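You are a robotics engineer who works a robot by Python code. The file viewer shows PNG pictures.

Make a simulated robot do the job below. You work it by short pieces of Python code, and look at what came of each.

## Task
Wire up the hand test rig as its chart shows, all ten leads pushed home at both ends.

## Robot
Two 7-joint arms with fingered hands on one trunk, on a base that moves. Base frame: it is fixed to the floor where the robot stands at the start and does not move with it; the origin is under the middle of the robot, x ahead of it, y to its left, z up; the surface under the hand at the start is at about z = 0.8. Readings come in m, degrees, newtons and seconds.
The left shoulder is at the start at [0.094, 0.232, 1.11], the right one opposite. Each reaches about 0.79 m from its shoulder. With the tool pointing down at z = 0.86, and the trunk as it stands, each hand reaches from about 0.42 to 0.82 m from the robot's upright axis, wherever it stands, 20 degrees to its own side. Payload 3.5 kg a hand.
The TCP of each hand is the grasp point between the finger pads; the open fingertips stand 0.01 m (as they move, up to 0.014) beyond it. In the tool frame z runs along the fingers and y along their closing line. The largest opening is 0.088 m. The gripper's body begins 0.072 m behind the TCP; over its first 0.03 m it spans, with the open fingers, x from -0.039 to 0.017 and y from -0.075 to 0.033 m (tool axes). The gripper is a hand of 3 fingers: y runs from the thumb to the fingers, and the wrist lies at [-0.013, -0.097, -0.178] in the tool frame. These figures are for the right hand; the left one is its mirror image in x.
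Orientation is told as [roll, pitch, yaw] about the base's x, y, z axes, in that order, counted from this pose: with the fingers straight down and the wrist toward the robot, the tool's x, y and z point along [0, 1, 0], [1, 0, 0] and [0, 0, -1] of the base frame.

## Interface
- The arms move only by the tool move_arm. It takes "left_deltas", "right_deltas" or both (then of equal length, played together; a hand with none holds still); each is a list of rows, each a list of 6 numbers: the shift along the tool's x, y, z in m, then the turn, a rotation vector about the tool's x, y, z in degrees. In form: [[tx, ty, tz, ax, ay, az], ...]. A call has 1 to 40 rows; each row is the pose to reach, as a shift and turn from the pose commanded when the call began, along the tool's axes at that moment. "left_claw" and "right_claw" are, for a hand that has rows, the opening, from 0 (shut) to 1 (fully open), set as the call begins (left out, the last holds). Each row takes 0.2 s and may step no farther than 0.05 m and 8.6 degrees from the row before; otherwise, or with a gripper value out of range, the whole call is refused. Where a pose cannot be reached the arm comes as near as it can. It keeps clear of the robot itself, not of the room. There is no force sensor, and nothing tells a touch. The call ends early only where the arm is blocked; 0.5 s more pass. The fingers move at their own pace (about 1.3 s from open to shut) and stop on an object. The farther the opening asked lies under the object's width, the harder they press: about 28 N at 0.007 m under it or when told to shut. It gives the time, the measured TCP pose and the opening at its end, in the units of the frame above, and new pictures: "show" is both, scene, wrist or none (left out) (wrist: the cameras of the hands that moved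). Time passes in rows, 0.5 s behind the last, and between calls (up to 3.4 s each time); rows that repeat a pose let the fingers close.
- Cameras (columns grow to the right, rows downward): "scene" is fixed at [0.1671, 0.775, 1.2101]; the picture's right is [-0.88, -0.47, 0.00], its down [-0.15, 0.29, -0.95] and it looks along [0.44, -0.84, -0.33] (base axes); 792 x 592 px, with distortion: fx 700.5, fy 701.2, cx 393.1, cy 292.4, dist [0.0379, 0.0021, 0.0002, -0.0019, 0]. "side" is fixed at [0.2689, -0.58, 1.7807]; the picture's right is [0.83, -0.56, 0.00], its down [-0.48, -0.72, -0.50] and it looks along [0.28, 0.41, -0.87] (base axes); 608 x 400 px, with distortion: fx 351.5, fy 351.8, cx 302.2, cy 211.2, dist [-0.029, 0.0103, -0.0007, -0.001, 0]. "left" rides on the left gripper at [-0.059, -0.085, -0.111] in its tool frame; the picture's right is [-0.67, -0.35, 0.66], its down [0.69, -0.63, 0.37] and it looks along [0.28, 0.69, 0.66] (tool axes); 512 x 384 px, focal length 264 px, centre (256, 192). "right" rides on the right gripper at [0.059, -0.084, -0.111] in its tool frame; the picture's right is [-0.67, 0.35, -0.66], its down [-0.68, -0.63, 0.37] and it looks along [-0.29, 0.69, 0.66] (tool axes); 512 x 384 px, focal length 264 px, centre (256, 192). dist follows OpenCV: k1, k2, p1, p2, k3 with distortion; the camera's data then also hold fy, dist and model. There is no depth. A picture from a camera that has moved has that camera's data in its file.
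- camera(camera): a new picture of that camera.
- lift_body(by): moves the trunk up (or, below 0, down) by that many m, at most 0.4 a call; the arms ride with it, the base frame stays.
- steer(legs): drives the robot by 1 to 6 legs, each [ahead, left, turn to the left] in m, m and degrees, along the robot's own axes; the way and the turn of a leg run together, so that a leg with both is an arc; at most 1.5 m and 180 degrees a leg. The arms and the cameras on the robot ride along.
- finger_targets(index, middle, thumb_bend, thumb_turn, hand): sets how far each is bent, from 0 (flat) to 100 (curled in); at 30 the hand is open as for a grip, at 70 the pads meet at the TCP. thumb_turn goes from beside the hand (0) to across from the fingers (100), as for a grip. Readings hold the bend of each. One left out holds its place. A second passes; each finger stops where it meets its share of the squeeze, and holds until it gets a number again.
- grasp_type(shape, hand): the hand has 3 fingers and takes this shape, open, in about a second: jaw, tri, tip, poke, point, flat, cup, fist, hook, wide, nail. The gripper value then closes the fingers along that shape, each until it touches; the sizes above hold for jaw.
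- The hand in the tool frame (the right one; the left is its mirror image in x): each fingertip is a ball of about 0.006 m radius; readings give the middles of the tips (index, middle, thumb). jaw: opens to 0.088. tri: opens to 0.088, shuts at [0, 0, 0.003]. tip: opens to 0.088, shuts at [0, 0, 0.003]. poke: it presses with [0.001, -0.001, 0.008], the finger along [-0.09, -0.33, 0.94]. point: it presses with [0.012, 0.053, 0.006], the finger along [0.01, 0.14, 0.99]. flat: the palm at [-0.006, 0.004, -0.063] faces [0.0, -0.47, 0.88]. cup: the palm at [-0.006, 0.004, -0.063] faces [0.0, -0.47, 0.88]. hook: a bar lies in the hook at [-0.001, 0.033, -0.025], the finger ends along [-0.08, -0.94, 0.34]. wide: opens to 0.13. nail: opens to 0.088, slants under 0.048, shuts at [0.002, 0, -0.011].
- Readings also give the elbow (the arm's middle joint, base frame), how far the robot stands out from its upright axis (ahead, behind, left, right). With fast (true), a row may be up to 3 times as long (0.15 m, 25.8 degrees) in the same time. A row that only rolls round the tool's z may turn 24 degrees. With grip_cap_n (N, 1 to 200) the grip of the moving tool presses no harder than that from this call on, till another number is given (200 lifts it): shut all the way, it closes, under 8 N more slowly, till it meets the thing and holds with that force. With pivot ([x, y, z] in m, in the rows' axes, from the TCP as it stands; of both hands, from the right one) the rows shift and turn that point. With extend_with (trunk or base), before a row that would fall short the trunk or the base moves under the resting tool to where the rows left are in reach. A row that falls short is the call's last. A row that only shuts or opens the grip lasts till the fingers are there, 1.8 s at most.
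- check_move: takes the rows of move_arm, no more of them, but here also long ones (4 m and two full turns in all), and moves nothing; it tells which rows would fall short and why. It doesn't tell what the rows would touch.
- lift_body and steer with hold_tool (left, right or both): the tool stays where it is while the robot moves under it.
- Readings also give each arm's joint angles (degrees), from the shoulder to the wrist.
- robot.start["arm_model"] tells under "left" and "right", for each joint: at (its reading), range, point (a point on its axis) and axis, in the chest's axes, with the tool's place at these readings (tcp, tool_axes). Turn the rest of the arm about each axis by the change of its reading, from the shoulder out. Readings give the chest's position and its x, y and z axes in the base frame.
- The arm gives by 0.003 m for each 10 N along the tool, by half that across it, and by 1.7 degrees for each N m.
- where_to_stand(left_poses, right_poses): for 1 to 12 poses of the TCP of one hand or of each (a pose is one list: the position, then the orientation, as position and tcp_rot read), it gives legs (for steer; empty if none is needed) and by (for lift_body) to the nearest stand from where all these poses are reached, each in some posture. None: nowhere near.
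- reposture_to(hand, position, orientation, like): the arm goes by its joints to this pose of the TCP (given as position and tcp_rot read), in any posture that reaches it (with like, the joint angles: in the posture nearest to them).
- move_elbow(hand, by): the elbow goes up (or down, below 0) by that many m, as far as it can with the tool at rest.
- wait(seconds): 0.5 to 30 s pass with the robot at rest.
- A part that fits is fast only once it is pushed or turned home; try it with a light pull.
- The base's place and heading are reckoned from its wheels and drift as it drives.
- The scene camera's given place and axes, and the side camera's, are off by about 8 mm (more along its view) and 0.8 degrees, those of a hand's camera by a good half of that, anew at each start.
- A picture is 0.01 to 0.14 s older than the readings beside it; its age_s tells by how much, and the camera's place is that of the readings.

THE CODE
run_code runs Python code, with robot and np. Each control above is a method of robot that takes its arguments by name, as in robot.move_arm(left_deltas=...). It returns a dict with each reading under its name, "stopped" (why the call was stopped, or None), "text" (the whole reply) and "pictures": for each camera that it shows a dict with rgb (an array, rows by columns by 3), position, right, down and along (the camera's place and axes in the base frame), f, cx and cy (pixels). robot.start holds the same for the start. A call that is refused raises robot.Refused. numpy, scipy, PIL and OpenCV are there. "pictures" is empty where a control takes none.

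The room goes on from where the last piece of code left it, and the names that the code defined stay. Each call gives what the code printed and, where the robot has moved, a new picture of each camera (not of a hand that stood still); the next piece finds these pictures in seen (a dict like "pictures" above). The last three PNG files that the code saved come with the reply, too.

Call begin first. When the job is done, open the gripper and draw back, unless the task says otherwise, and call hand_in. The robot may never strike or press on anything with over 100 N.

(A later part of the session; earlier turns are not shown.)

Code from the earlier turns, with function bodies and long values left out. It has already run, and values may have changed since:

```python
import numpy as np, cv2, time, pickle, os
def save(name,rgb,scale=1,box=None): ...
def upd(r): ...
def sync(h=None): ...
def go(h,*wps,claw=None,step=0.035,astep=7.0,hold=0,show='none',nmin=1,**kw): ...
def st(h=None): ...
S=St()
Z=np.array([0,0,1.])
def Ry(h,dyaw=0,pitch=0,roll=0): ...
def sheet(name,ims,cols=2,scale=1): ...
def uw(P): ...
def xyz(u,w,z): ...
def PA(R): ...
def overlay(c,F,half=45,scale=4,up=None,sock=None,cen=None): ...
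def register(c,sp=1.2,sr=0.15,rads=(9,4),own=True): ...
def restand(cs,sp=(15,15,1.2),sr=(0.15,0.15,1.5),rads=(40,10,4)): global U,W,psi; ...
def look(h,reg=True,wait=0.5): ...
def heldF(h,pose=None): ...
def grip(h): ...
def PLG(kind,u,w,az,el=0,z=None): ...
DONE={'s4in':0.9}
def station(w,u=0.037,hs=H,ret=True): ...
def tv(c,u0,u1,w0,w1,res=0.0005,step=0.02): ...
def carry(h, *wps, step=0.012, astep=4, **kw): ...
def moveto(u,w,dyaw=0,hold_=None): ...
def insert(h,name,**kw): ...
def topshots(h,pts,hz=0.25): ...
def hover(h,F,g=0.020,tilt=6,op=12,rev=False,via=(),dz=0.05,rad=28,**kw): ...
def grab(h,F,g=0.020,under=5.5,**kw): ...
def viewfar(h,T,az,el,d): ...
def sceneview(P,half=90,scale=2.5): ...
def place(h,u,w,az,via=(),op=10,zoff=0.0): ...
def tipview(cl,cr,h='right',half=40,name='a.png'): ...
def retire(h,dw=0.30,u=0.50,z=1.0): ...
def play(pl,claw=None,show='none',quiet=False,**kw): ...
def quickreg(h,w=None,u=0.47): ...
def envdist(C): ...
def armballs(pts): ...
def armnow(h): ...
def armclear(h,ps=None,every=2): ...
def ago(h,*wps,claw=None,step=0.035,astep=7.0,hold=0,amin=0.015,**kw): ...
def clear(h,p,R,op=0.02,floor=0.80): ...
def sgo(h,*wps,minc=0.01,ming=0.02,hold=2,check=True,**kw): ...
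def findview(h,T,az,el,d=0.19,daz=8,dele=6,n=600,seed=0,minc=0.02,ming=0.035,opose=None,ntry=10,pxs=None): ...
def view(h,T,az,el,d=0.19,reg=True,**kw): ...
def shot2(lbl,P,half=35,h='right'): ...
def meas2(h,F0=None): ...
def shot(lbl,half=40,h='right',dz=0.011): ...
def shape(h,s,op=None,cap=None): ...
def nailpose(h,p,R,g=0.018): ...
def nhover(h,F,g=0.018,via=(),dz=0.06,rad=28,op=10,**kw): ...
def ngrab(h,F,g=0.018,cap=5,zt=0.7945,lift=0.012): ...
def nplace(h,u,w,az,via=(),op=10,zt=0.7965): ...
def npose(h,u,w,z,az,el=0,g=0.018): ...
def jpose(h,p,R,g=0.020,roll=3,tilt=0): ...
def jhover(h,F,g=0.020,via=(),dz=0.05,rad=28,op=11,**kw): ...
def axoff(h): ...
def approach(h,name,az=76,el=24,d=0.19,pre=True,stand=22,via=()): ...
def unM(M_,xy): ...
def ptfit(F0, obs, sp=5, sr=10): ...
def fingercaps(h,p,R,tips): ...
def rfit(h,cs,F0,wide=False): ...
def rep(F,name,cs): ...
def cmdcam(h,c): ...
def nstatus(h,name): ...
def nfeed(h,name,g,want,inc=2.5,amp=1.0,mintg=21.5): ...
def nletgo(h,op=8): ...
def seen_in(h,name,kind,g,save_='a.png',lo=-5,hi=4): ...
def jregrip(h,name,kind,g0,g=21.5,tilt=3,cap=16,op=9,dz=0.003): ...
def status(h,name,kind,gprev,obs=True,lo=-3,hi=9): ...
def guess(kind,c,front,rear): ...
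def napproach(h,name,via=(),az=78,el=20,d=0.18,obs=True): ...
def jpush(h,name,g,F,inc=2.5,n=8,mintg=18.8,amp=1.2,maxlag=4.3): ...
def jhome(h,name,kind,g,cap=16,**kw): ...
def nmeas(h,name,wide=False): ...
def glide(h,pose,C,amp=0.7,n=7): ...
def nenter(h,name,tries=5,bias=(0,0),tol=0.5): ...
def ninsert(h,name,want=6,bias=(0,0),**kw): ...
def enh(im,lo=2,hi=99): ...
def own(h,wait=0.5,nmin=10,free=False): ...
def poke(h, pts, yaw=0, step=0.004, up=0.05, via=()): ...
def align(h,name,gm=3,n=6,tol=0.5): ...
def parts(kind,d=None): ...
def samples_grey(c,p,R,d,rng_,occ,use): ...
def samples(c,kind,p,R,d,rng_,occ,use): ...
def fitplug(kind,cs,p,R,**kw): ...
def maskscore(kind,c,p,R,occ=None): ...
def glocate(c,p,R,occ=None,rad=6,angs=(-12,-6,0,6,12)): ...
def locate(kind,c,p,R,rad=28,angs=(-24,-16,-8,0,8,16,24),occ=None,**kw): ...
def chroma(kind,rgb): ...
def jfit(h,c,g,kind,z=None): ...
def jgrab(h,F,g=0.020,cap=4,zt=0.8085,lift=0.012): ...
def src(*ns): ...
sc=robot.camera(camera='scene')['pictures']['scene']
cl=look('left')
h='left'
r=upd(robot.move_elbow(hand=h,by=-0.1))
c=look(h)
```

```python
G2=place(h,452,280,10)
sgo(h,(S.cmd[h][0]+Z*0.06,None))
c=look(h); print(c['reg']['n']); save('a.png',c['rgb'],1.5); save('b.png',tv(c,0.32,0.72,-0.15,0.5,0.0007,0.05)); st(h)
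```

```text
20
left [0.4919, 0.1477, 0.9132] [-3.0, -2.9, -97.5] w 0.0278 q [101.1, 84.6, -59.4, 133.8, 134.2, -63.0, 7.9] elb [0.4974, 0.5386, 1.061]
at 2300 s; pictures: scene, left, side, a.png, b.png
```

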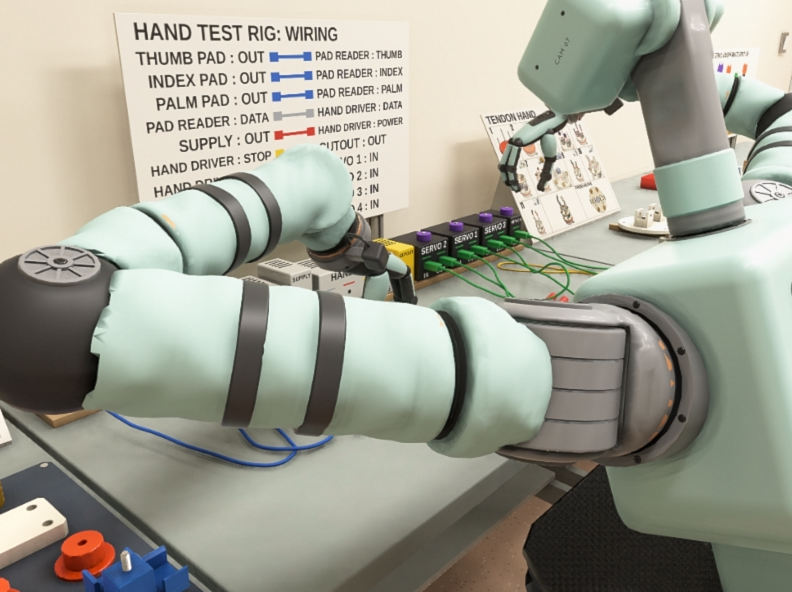

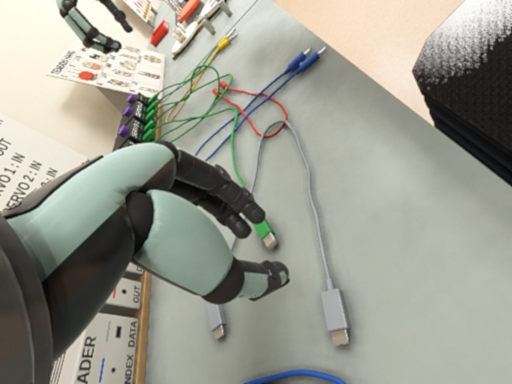

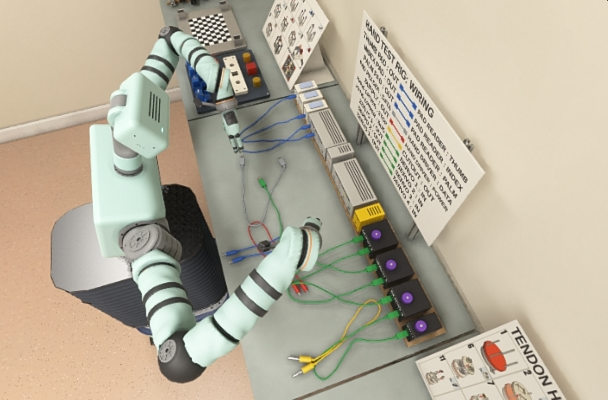

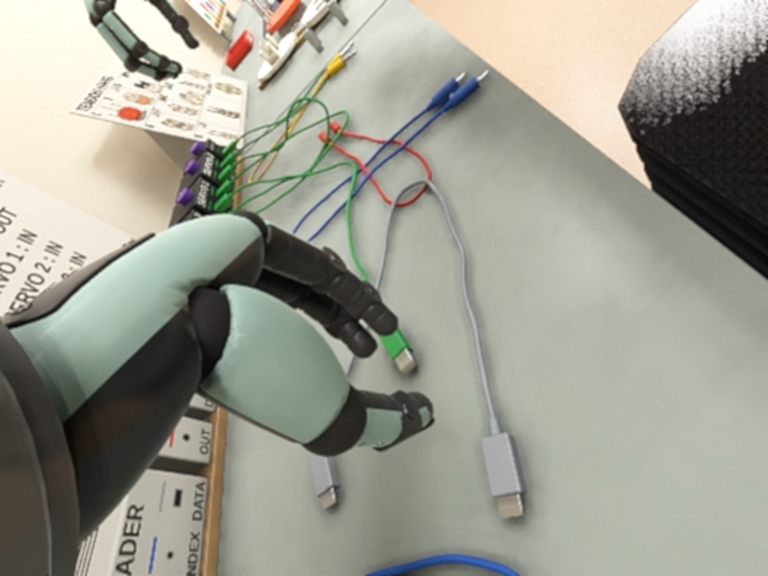

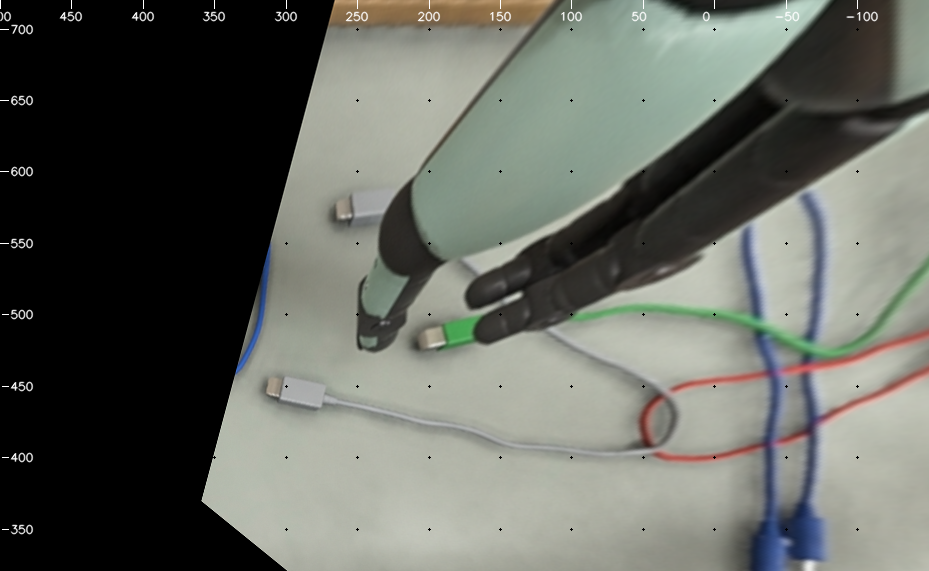

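```python
src('reanchor','parkpose')
go(h,(None,None),grip_cap_n=200)
print(station(-0.04,-0.03)); st()
```

```text
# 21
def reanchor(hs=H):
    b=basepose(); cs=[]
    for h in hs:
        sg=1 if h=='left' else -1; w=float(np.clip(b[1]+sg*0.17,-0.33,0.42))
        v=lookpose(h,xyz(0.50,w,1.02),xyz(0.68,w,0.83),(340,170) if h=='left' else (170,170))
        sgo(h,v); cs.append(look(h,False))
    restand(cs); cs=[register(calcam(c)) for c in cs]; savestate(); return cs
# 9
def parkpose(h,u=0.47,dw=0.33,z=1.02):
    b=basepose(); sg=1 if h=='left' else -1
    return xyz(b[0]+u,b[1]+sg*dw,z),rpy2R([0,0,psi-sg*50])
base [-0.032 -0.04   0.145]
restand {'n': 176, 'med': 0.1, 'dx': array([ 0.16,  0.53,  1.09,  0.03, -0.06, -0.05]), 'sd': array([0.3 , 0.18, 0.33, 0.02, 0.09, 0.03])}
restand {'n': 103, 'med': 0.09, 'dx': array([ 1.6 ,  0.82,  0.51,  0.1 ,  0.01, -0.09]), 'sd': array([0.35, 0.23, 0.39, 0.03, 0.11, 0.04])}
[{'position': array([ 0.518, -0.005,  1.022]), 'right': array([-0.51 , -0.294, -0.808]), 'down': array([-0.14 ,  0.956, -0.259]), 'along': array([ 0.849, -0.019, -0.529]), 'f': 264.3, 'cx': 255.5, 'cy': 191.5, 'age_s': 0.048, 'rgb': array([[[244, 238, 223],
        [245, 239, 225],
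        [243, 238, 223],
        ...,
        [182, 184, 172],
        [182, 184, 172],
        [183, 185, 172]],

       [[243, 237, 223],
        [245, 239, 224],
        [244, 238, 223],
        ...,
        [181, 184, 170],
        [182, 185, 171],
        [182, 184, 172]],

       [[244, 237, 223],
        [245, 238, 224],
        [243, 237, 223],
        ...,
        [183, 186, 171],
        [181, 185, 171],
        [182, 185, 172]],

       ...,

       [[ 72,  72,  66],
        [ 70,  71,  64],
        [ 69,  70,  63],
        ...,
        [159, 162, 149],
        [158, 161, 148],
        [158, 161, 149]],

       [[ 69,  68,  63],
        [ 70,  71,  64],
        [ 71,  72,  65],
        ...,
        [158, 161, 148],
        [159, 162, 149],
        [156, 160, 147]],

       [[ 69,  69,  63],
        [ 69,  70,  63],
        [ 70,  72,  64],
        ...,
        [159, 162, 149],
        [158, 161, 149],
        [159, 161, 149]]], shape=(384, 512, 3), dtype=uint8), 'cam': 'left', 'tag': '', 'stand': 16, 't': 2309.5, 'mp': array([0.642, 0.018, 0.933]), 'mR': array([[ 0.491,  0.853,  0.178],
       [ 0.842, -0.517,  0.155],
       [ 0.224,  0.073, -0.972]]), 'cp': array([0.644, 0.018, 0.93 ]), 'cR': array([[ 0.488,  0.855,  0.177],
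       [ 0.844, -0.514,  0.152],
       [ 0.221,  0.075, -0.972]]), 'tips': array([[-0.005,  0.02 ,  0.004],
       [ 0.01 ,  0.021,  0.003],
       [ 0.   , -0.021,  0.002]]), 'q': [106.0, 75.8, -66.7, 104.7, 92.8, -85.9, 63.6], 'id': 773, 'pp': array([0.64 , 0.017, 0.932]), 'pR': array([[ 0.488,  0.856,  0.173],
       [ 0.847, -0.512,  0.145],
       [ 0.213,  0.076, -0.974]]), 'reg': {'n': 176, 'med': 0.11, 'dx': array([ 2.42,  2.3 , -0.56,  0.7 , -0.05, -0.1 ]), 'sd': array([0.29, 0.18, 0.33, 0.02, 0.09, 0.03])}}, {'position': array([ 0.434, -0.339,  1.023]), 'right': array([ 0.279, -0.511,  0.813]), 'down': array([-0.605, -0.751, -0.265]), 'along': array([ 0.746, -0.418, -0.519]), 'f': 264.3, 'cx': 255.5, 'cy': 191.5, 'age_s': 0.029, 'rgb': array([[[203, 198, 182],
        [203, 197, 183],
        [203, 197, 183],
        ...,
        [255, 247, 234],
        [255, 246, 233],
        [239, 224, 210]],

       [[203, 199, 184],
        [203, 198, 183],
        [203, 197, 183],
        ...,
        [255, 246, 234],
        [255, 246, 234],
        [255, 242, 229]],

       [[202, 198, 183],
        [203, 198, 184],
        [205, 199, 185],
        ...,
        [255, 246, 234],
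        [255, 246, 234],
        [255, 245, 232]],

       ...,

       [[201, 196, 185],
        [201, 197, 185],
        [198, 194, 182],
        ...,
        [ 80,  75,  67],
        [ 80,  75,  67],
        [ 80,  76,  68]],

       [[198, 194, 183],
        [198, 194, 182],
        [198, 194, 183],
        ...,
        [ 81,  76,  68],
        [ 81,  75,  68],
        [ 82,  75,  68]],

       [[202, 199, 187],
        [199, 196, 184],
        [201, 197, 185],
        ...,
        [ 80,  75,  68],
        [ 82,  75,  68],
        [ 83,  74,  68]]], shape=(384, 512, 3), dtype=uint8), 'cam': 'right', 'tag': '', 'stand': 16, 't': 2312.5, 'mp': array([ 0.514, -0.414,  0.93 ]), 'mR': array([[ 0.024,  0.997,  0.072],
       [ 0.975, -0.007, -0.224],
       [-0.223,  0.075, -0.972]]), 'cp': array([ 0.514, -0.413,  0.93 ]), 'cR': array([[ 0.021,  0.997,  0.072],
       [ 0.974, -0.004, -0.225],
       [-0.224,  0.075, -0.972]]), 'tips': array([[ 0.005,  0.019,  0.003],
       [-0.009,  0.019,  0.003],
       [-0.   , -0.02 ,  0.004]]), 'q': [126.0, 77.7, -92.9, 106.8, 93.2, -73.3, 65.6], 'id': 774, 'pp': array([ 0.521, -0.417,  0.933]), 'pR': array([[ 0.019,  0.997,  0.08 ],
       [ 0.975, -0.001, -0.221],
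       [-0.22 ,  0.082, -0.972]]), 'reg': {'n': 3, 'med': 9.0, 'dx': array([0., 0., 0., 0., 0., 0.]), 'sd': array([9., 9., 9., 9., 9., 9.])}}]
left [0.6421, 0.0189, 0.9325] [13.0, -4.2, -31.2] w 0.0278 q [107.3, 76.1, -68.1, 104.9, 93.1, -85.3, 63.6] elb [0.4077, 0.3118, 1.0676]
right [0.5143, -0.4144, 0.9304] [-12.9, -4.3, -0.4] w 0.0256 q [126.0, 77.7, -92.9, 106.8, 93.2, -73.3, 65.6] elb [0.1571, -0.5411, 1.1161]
at 2313 s; pictures: scene, right, left, side
```

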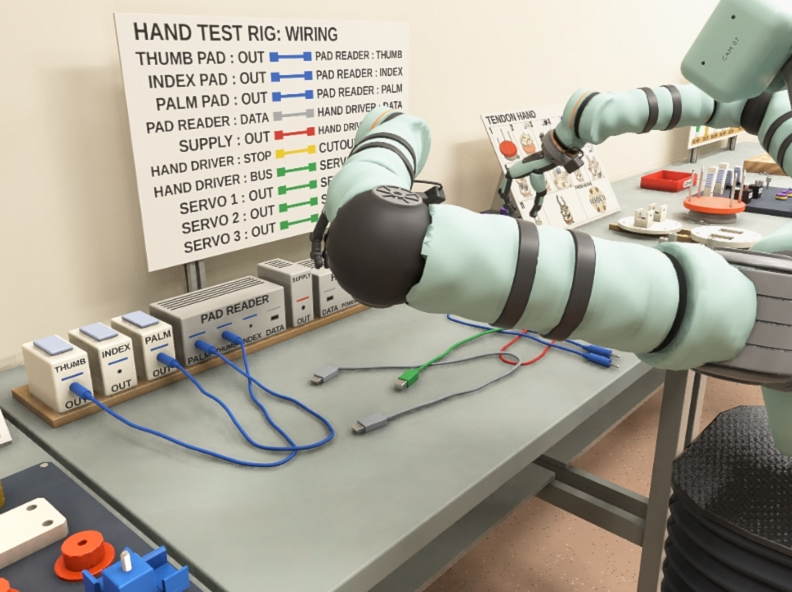

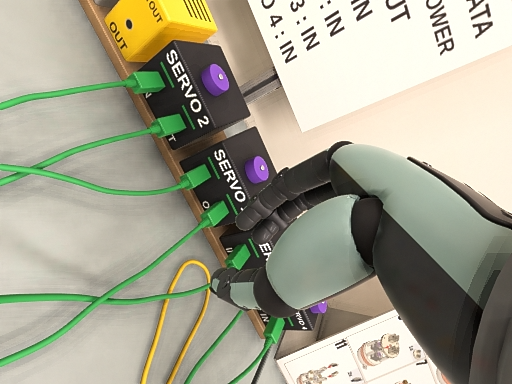

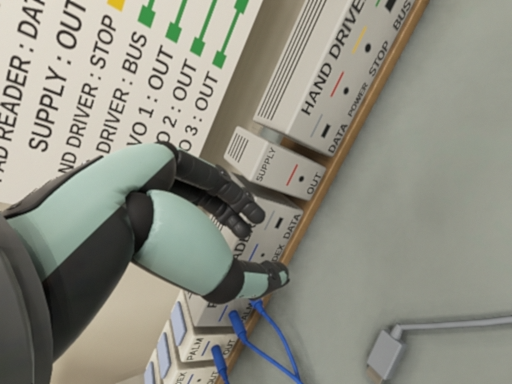

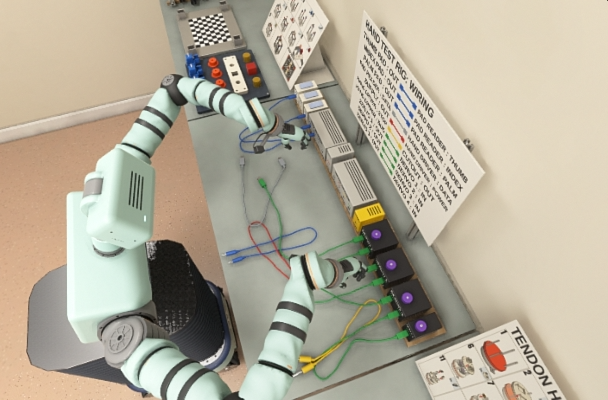

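```python
src('restand','register','calcam','rebase','truetool','cmdcam','sync')
c=look('right'); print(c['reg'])
d=register(c,sp=5,sr=0.8); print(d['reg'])
```

```text
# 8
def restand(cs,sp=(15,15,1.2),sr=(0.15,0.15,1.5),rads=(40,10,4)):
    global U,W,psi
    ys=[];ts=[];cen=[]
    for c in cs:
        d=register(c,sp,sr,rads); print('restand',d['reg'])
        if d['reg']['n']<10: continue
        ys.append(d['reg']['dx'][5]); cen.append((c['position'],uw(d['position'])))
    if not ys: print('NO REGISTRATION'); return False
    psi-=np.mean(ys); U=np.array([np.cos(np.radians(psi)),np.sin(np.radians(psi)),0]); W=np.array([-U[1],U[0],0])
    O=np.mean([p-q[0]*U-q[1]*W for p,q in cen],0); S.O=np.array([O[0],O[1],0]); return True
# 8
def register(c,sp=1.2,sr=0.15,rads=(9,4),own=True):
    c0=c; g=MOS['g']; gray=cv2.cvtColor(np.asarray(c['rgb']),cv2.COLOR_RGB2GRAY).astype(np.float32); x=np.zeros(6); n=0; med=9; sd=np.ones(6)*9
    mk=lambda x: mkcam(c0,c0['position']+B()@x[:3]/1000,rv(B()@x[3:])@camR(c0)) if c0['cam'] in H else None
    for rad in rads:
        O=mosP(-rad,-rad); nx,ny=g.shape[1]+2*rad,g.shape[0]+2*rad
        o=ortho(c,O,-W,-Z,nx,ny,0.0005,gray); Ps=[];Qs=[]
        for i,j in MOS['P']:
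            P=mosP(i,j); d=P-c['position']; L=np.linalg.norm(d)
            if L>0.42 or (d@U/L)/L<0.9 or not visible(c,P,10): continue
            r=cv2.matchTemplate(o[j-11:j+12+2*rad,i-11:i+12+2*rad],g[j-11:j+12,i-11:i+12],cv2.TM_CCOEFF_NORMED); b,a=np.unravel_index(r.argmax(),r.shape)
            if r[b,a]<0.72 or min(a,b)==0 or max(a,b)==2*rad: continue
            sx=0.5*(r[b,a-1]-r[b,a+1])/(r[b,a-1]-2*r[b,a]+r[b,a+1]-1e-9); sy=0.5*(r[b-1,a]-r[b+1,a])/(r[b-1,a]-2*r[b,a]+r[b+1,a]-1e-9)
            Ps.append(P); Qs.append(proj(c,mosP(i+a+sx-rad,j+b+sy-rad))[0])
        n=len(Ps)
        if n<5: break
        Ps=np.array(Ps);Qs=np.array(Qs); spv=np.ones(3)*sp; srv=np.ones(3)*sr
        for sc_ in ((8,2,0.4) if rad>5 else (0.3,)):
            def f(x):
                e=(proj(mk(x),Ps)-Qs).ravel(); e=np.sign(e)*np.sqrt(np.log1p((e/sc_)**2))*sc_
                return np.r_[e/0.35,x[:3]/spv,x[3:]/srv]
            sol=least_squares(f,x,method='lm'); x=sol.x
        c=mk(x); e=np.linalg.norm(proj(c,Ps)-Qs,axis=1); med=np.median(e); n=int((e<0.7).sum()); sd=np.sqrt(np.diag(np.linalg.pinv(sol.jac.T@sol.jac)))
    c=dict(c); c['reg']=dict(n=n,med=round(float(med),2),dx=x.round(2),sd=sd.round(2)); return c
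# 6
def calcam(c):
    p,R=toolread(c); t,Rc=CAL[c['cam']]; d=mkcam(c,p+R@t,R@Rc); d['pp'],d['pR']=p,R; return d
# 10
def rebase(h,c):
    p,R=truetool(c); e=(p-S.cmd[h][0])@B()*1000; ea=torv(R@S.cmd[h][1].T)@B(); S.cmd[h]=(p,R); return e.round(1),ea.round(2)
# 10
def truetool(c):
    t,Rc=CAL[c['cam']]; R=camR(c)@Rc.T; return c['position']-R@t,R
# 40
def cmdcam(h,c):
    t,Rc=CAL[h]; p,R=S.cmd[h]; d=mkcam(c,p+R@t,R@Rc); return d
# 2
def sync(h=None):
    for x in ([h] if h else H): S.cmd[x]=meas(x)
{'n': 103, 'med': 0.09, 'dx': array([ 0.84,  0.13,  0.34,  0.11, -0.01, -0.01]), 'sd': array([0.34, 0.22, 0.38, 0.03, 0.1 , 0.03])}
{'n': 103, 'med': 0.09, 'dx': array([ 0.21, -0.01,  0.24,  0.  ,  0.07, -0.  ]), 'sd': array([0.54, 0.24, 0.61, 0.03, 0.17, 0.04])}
at 2313 s; pictures: scene, side
```

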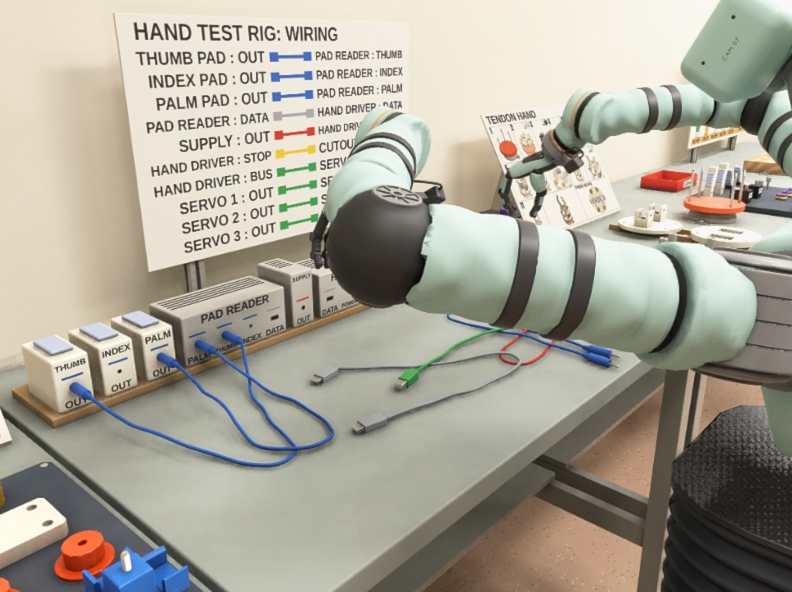

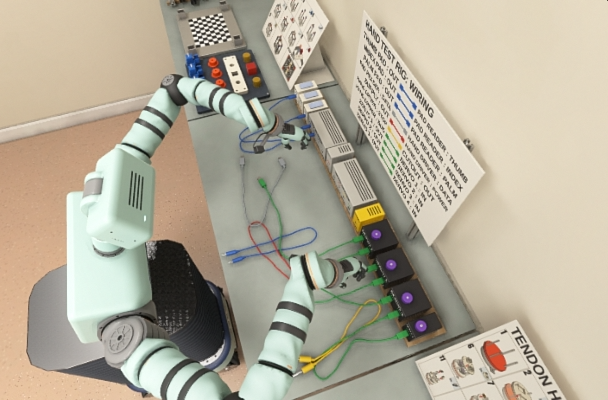

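```python
h='left'
retire('right',0.27)
A1=PLG('green',484,190,100)
c,A1=hover(h,A1,via=[(xyz(0.52,0.15,0.93),Ry(h,45))])
sheet('a.png',[overlay(c,A1,60,4),cv2.resize(c['rgb'],(640,480))],2); st(h)
```

```text
hover front [484.1 192.5 805.7] ang [103.   -0.1  -0.1] n 114 med 0.19 q 1.0 reg 120
left [0.5142, 0.0377, 0.8616] [5.9, -0.1, -5.5] w 0.0278 q [107.9, 80.5, -76.2, 133.1, 97.9, -106.2, 121.1] elb [0.3942, 0.3301, 1.066]
at 2319 s; pictures: scene, right, left, side, a.png
```

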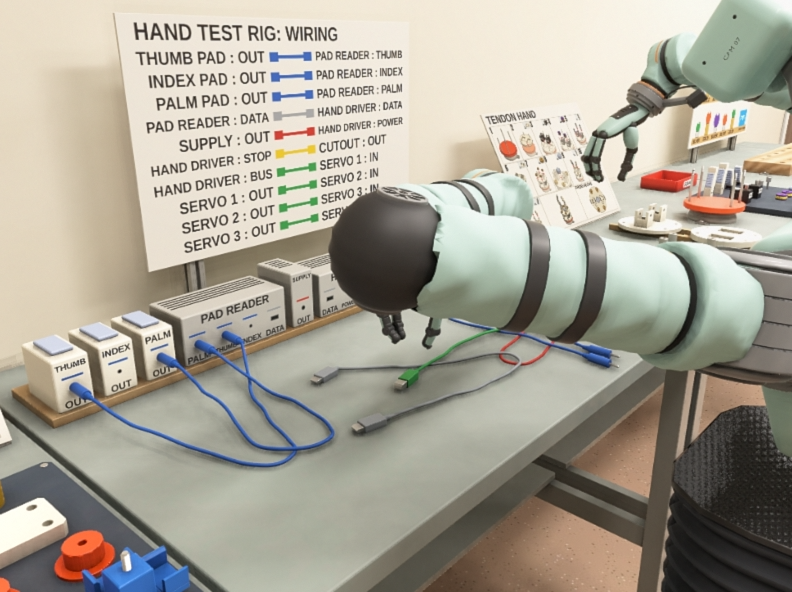

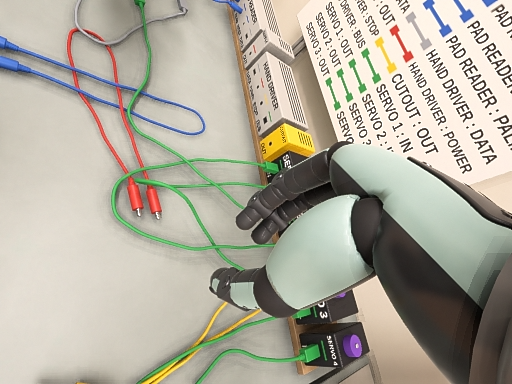

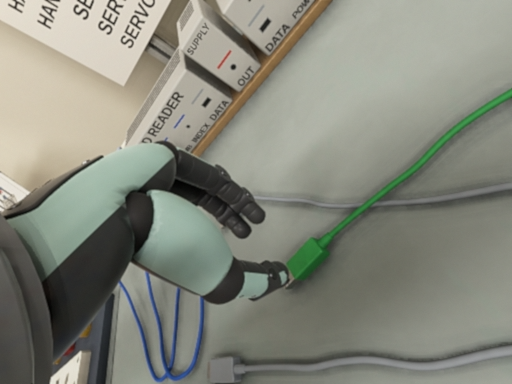

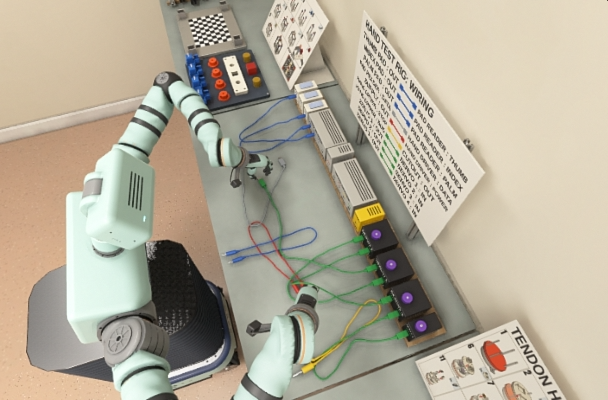

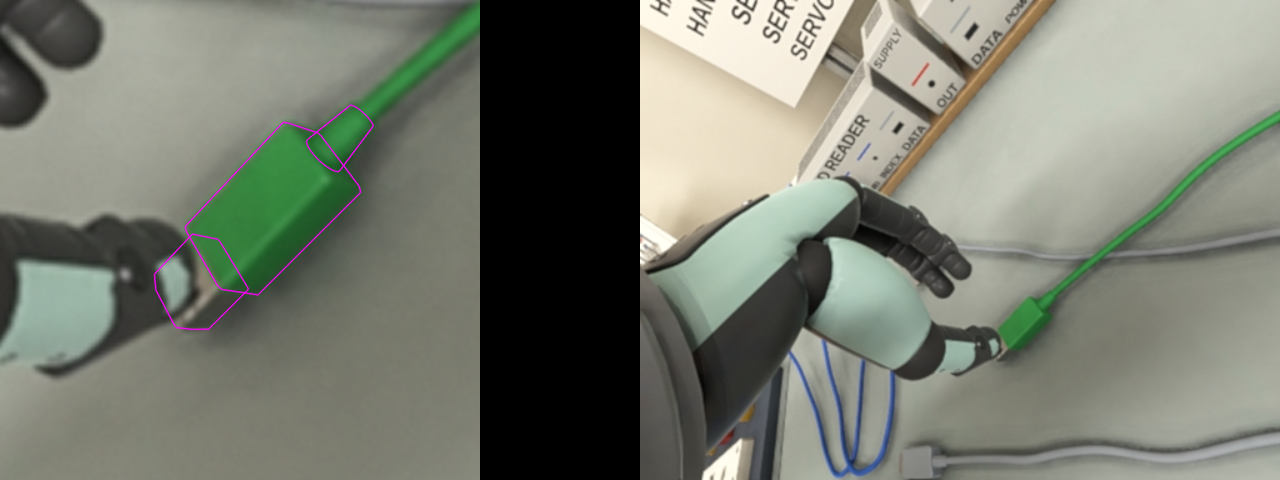

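```python
c,Fb=grab(h,A1,g=0.02,tilt=6,under=5.5)
carry(h,(500,170,850,95),(560,110,865,55),(610,40,865,15),(620,10,860,0))
c=look(h); sheet('a.png',[overlay(c,heldF(h),60,4),cv2.resize(c['rgb'],(640,480))],2); print(grip(h)); st(h)
```

```text
held front [484.  191.1 813.3] ang [101.3  -1.7  -0.5] n 70 med 0.07 q  [0.02  0.    0.009] (0.0107, [[-4.6, 9.9, 3.6], [8.9, 10.8, 3.0], [-0.8, -13.1, 3.0]], [66.0, 66.0, 64.0, 100.0])
(0.0114, [[-4.6, 9.9, 3.6], [8.9, 10.8, 3.0], [-1.1, -12.3, 1.5]], [66.0, 65.0, 64.0, 100.0])
left [0.5817, -0.1508, 0.8651] [8.1, 0.5, -103.9] w 0.0114 q [97.0, 48.3, -55.4, 80.4, 124.2, -81.9, -17.0] elb [0.4536, 0.1941, 0.986]
at 2333 s; pictures: scene, left, side, a.png
```

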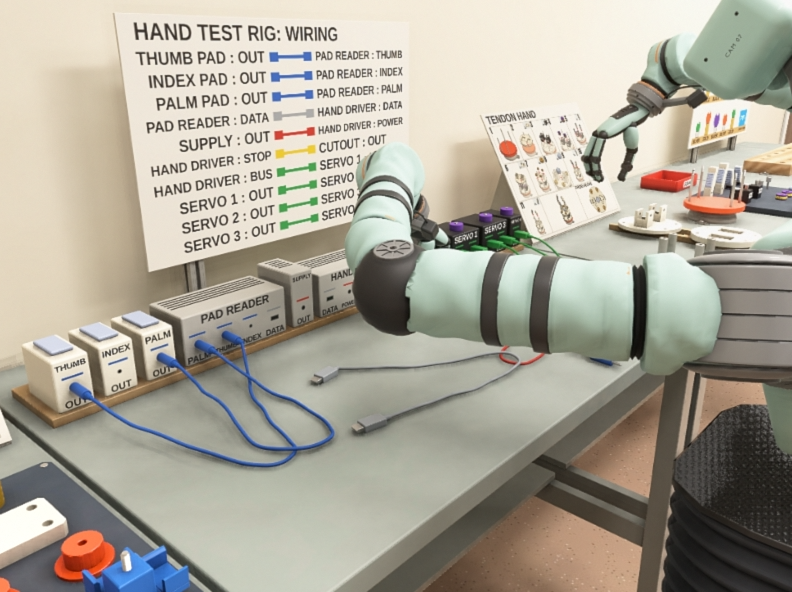

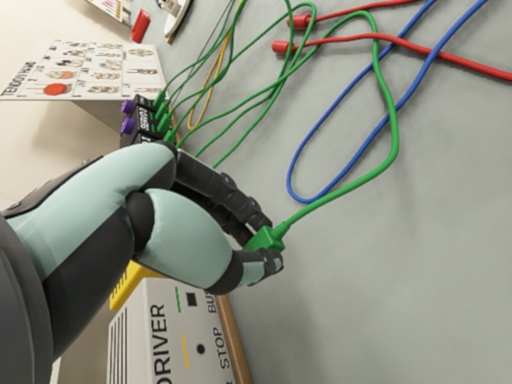

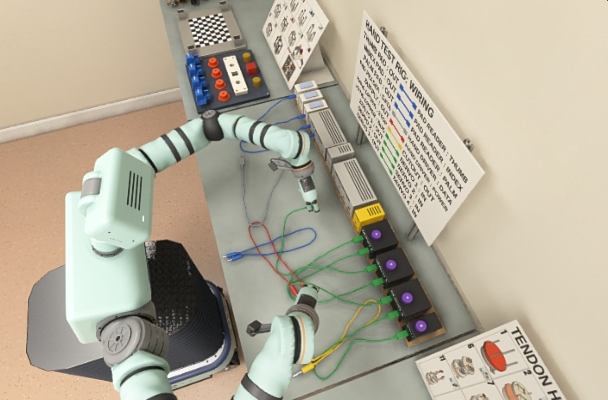

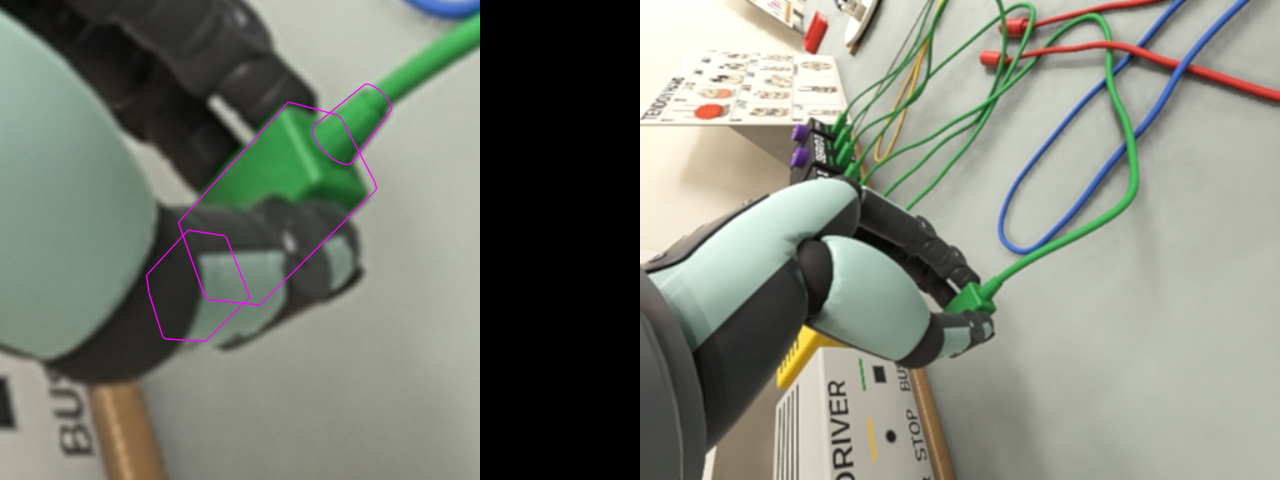

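```python
save('a.png',c['rgb'],4,(230,0,512,220))
c2=look('right'); save('b.png',c2['rgb'],5,(0,0,260,270))
```

```text
at 2334 s; pictures: scene, side, a.png, b.png
```

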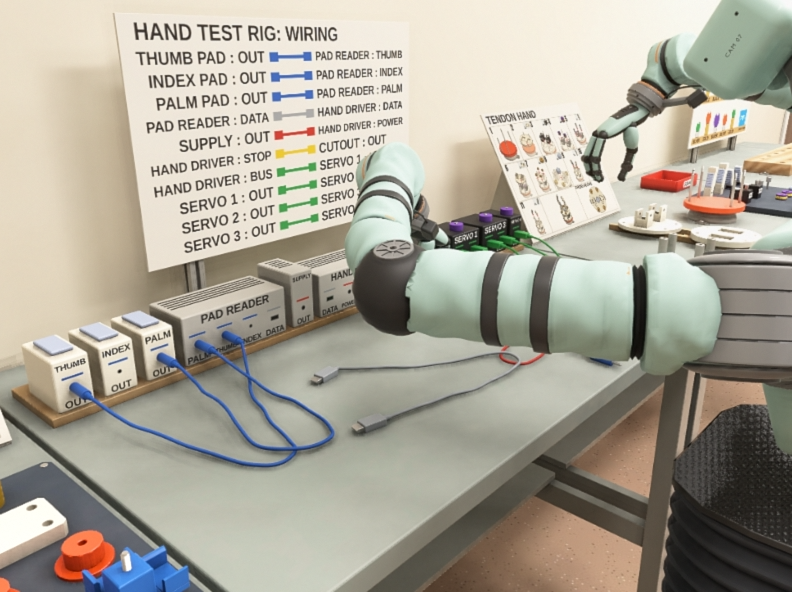

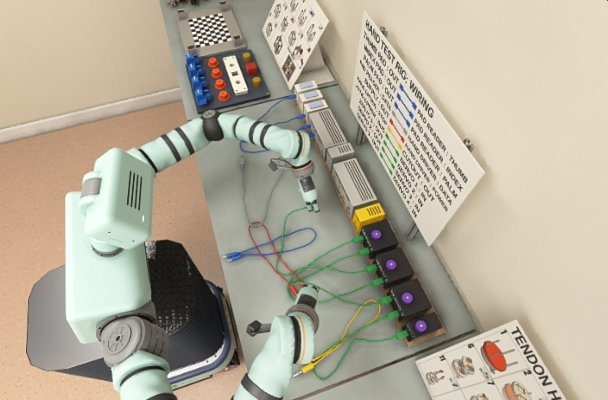

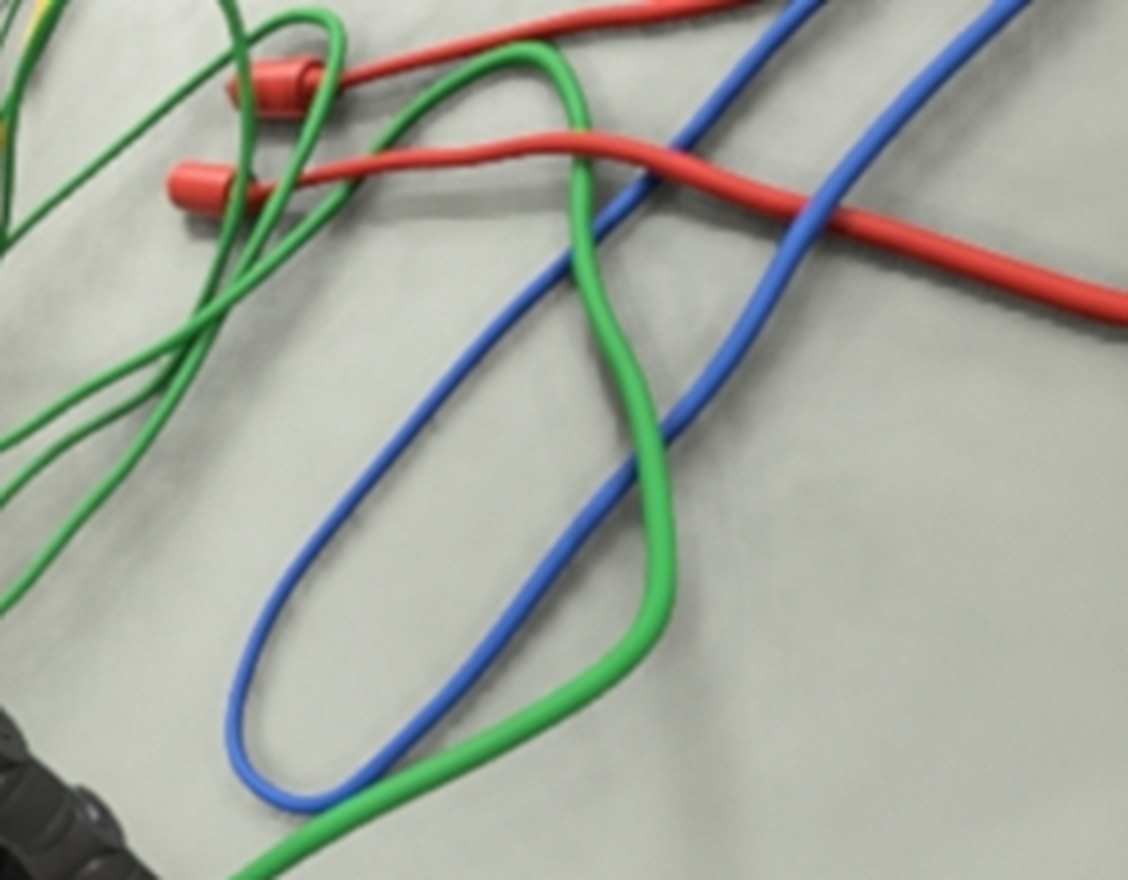

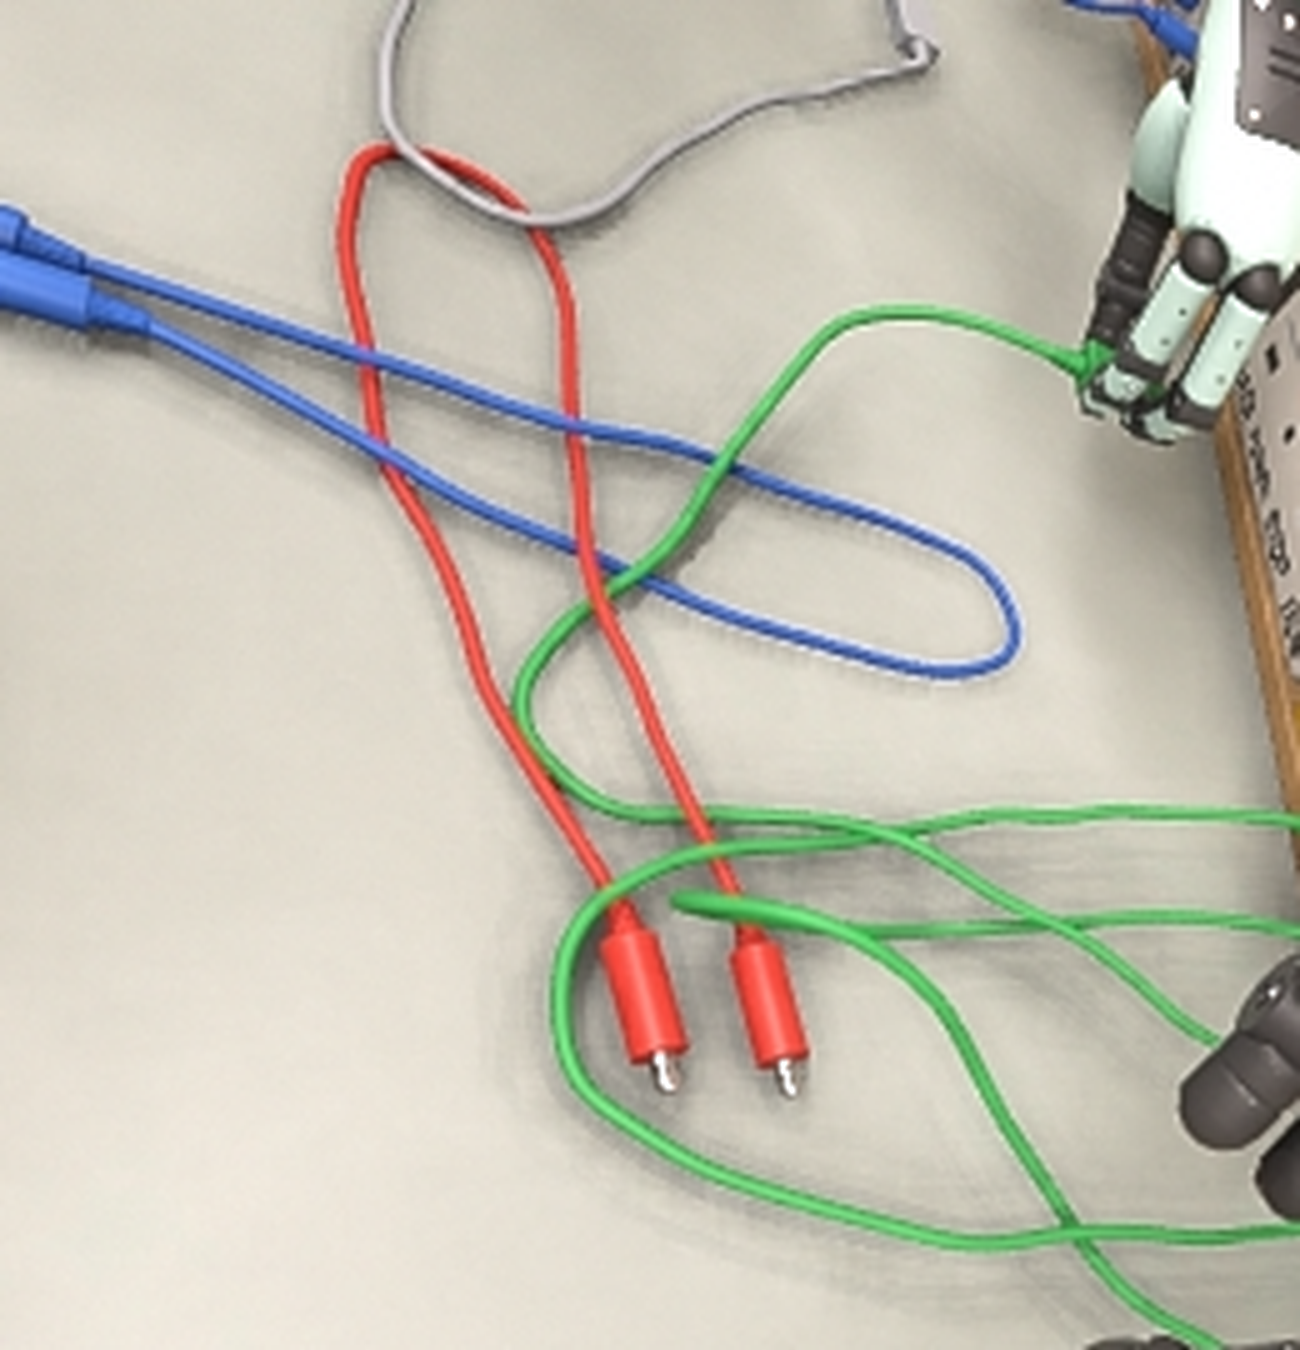

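```python
moveto(0.035,-0.07,hold_='left')
ok=restand([look('left',False),look('right',False,wait=0)]); sync(); print(ok)
F,cs=approach(h,'bus'); print(F['ok'])
```

```text
base [ 0.033 -0.072 -0.225]
restand {'n': 52, 'med': 0.11, 'dx': array([ 1.2 ,  0.17, -0.4 ,  0.02, -0.02,  0.12]), 'sd': array([0.72, 0.81, 0.44, 0.09, 0.12, 0.22])}
restand {'n': 20, 'med': 0.09, 'dx': array([-0.35,  0.51, -0.21, -0.01,  0.02,  0.24]), 'sd': array([0.8 , 1.49, 0.69, 0.14, 0.13, 0.17])}
True
 first reg 56 47 n 112 inl 77 tip [-20.69   0.96   2.57] ang [0.5 2.1 5.6] ax 5.1 2345.7
 reg [44, 44] n 113 inl 70 tip [-8.93 -0.44  0.88] ang [ 0.2  2.  -0.1] ax 5.0 2348.4
 reg [36, 42] n 126 inl 84 tip [-3.02 -0.1  -0.33] ang [0.4 0.1 0.1] ax 5.0 2349.7
 inhand [ 0.02  -0.     0.006] tilt 3.7 elbows 0.9675 0.9631 0.0108
True
at 2350 s; pictures: scene, right, left, side, b.png
```

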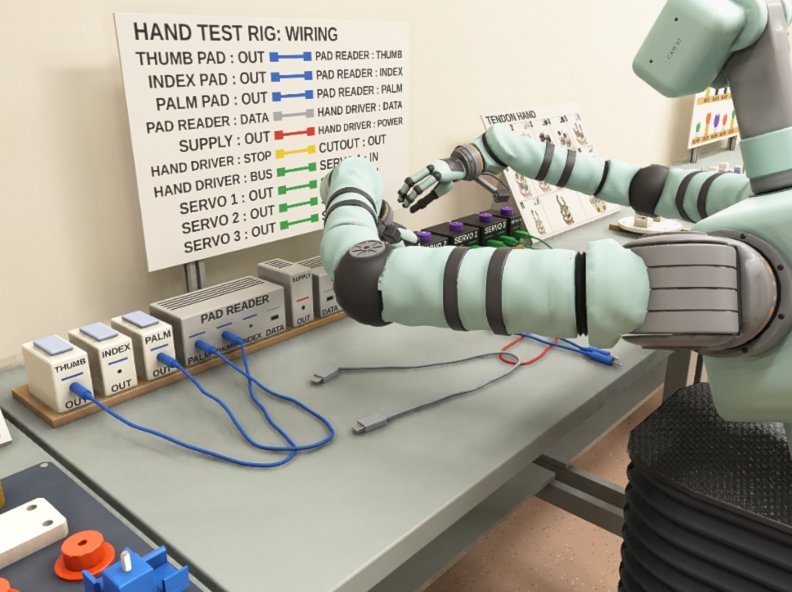

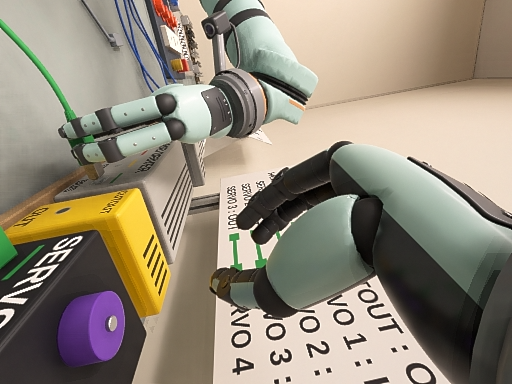

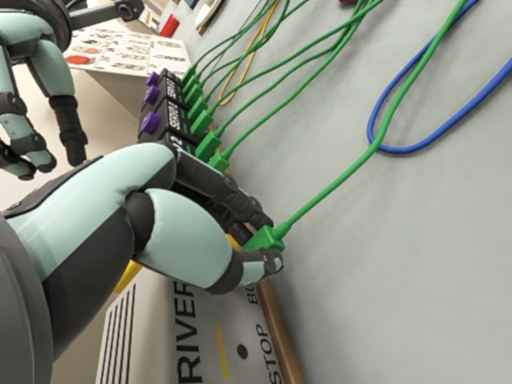

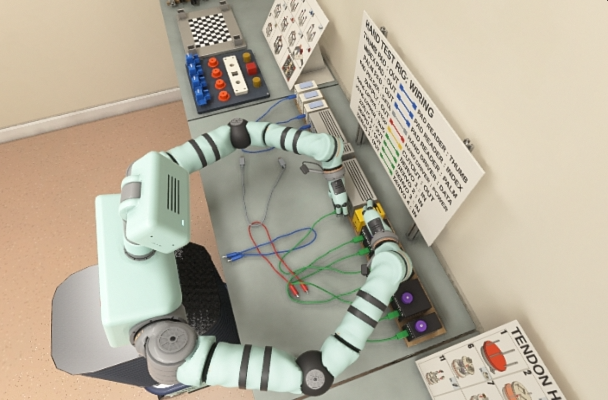

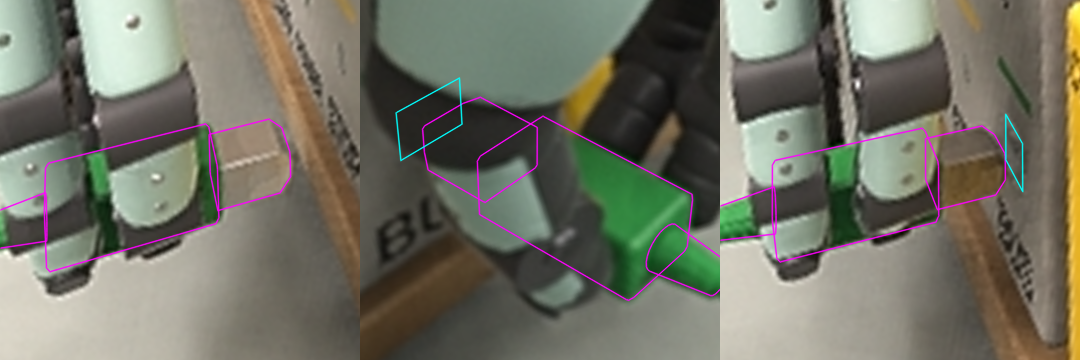

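```python
ok,F,cs=align(h,'bus'); print(ok)
if ok: r=insert(h,'bus')
print(DONE)
```

```text
reg [35, 42] n 123 inl 78 tip [-2.47 -0.23 -1.53] ang [-0.5 -2.3 -0.5] voff [0.1 0.1]
 reg [37, 43] n 123 inl 85 tip [-2.45  1.12  1.17] ang [1.9 1.6 0.2] voff [0.1 0.1]
 reg [33, 42] n 125 inl 83 tip [-3.71 -0.91 -1.27] ang [-1.6 -0.9 -0.1] voff [0.1 0.1]
 reg [37, 43] n 134 inl 91 tip [-2.96  0.9   0.89] ang [ 0.   0.5 -0.2] voff [0.1 0.1]
 reg [33, 43] n 124 inl 85 tip [-2.63 -0.51 -0.41] ang [-0.7 -0.6 -0.7] voff [0.1 0.1]
True
 tcp gap 32.2 lag [-0.5 -0.4  0.8] | plug gap 11.9 off [-0.2  0.3] ang [ 0.7 -0.4  0.6] n 108 w 0.0097 reg [37, 42]
 tcp gap 29.7 lag [-1.1 -0.4  0.5] | plug gap 9.7 off [-0.2  0.3] ang [ 0.8 -0.2  1.2] n 100 w 0.0094 reg [40, 39]
 tcp gap 26.5 lag [-0.8 -0.8  0. ] | plug gap 7.0 off [-0.1  0.2] ang [0.8 1.1 0.9] n 102 w 0.0082 reg [44, 41]
 tcp gap 24.6 lag [-2.  -1.9  0.9] | plug gap 5.9 off [-0.4  0.3] ang [ 2.3 -0.1  0.4] n 100 w 0.0081 reg [45, 40]
 tcp gap 22.4 lag [-2.7 -1.4  0.8] | plug gap 4.8 off [-0.4  0.2] ang [ 2.2 -0.3  0.8] n 102 w 0.0085 reg [45, 36]
 tcp gap 19.0 lag [-2.4 -1.   1. ] | plug gap 1.1 off [-0.2  0.4] ang [ 1.1 -0.4  0.6] n 98 w 0.0084 reg [49, 35]
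 tcp gap 17.8 lag [-3.2 -0.9  1. ] | plug gap 0.8 off [-0.1  0.3] ang [ 0.4 -0.5  0.6] n 112 w 0.0084 reg [50, 36]
VERIFY bus front [714.4 -23.1 840.2] ang [ 0.6 -0.4 -1.8] n 160 med 0.06 q  gap 0.5 [48, 31]
{'s4in': 0.4, 's3out': 0.5, 's3in': 0.6, 's2out': 0.1, 's1out': 0.6, 's2in': 0.5, 'thumb': 0.8, 'r_thumb': 0.6, 'r_palm': 0.7, 'palm': 0.6, 's1in': 0.5, 'bus': 0.5}
at 2386 s; pictures: scene, left, side, a.png
```

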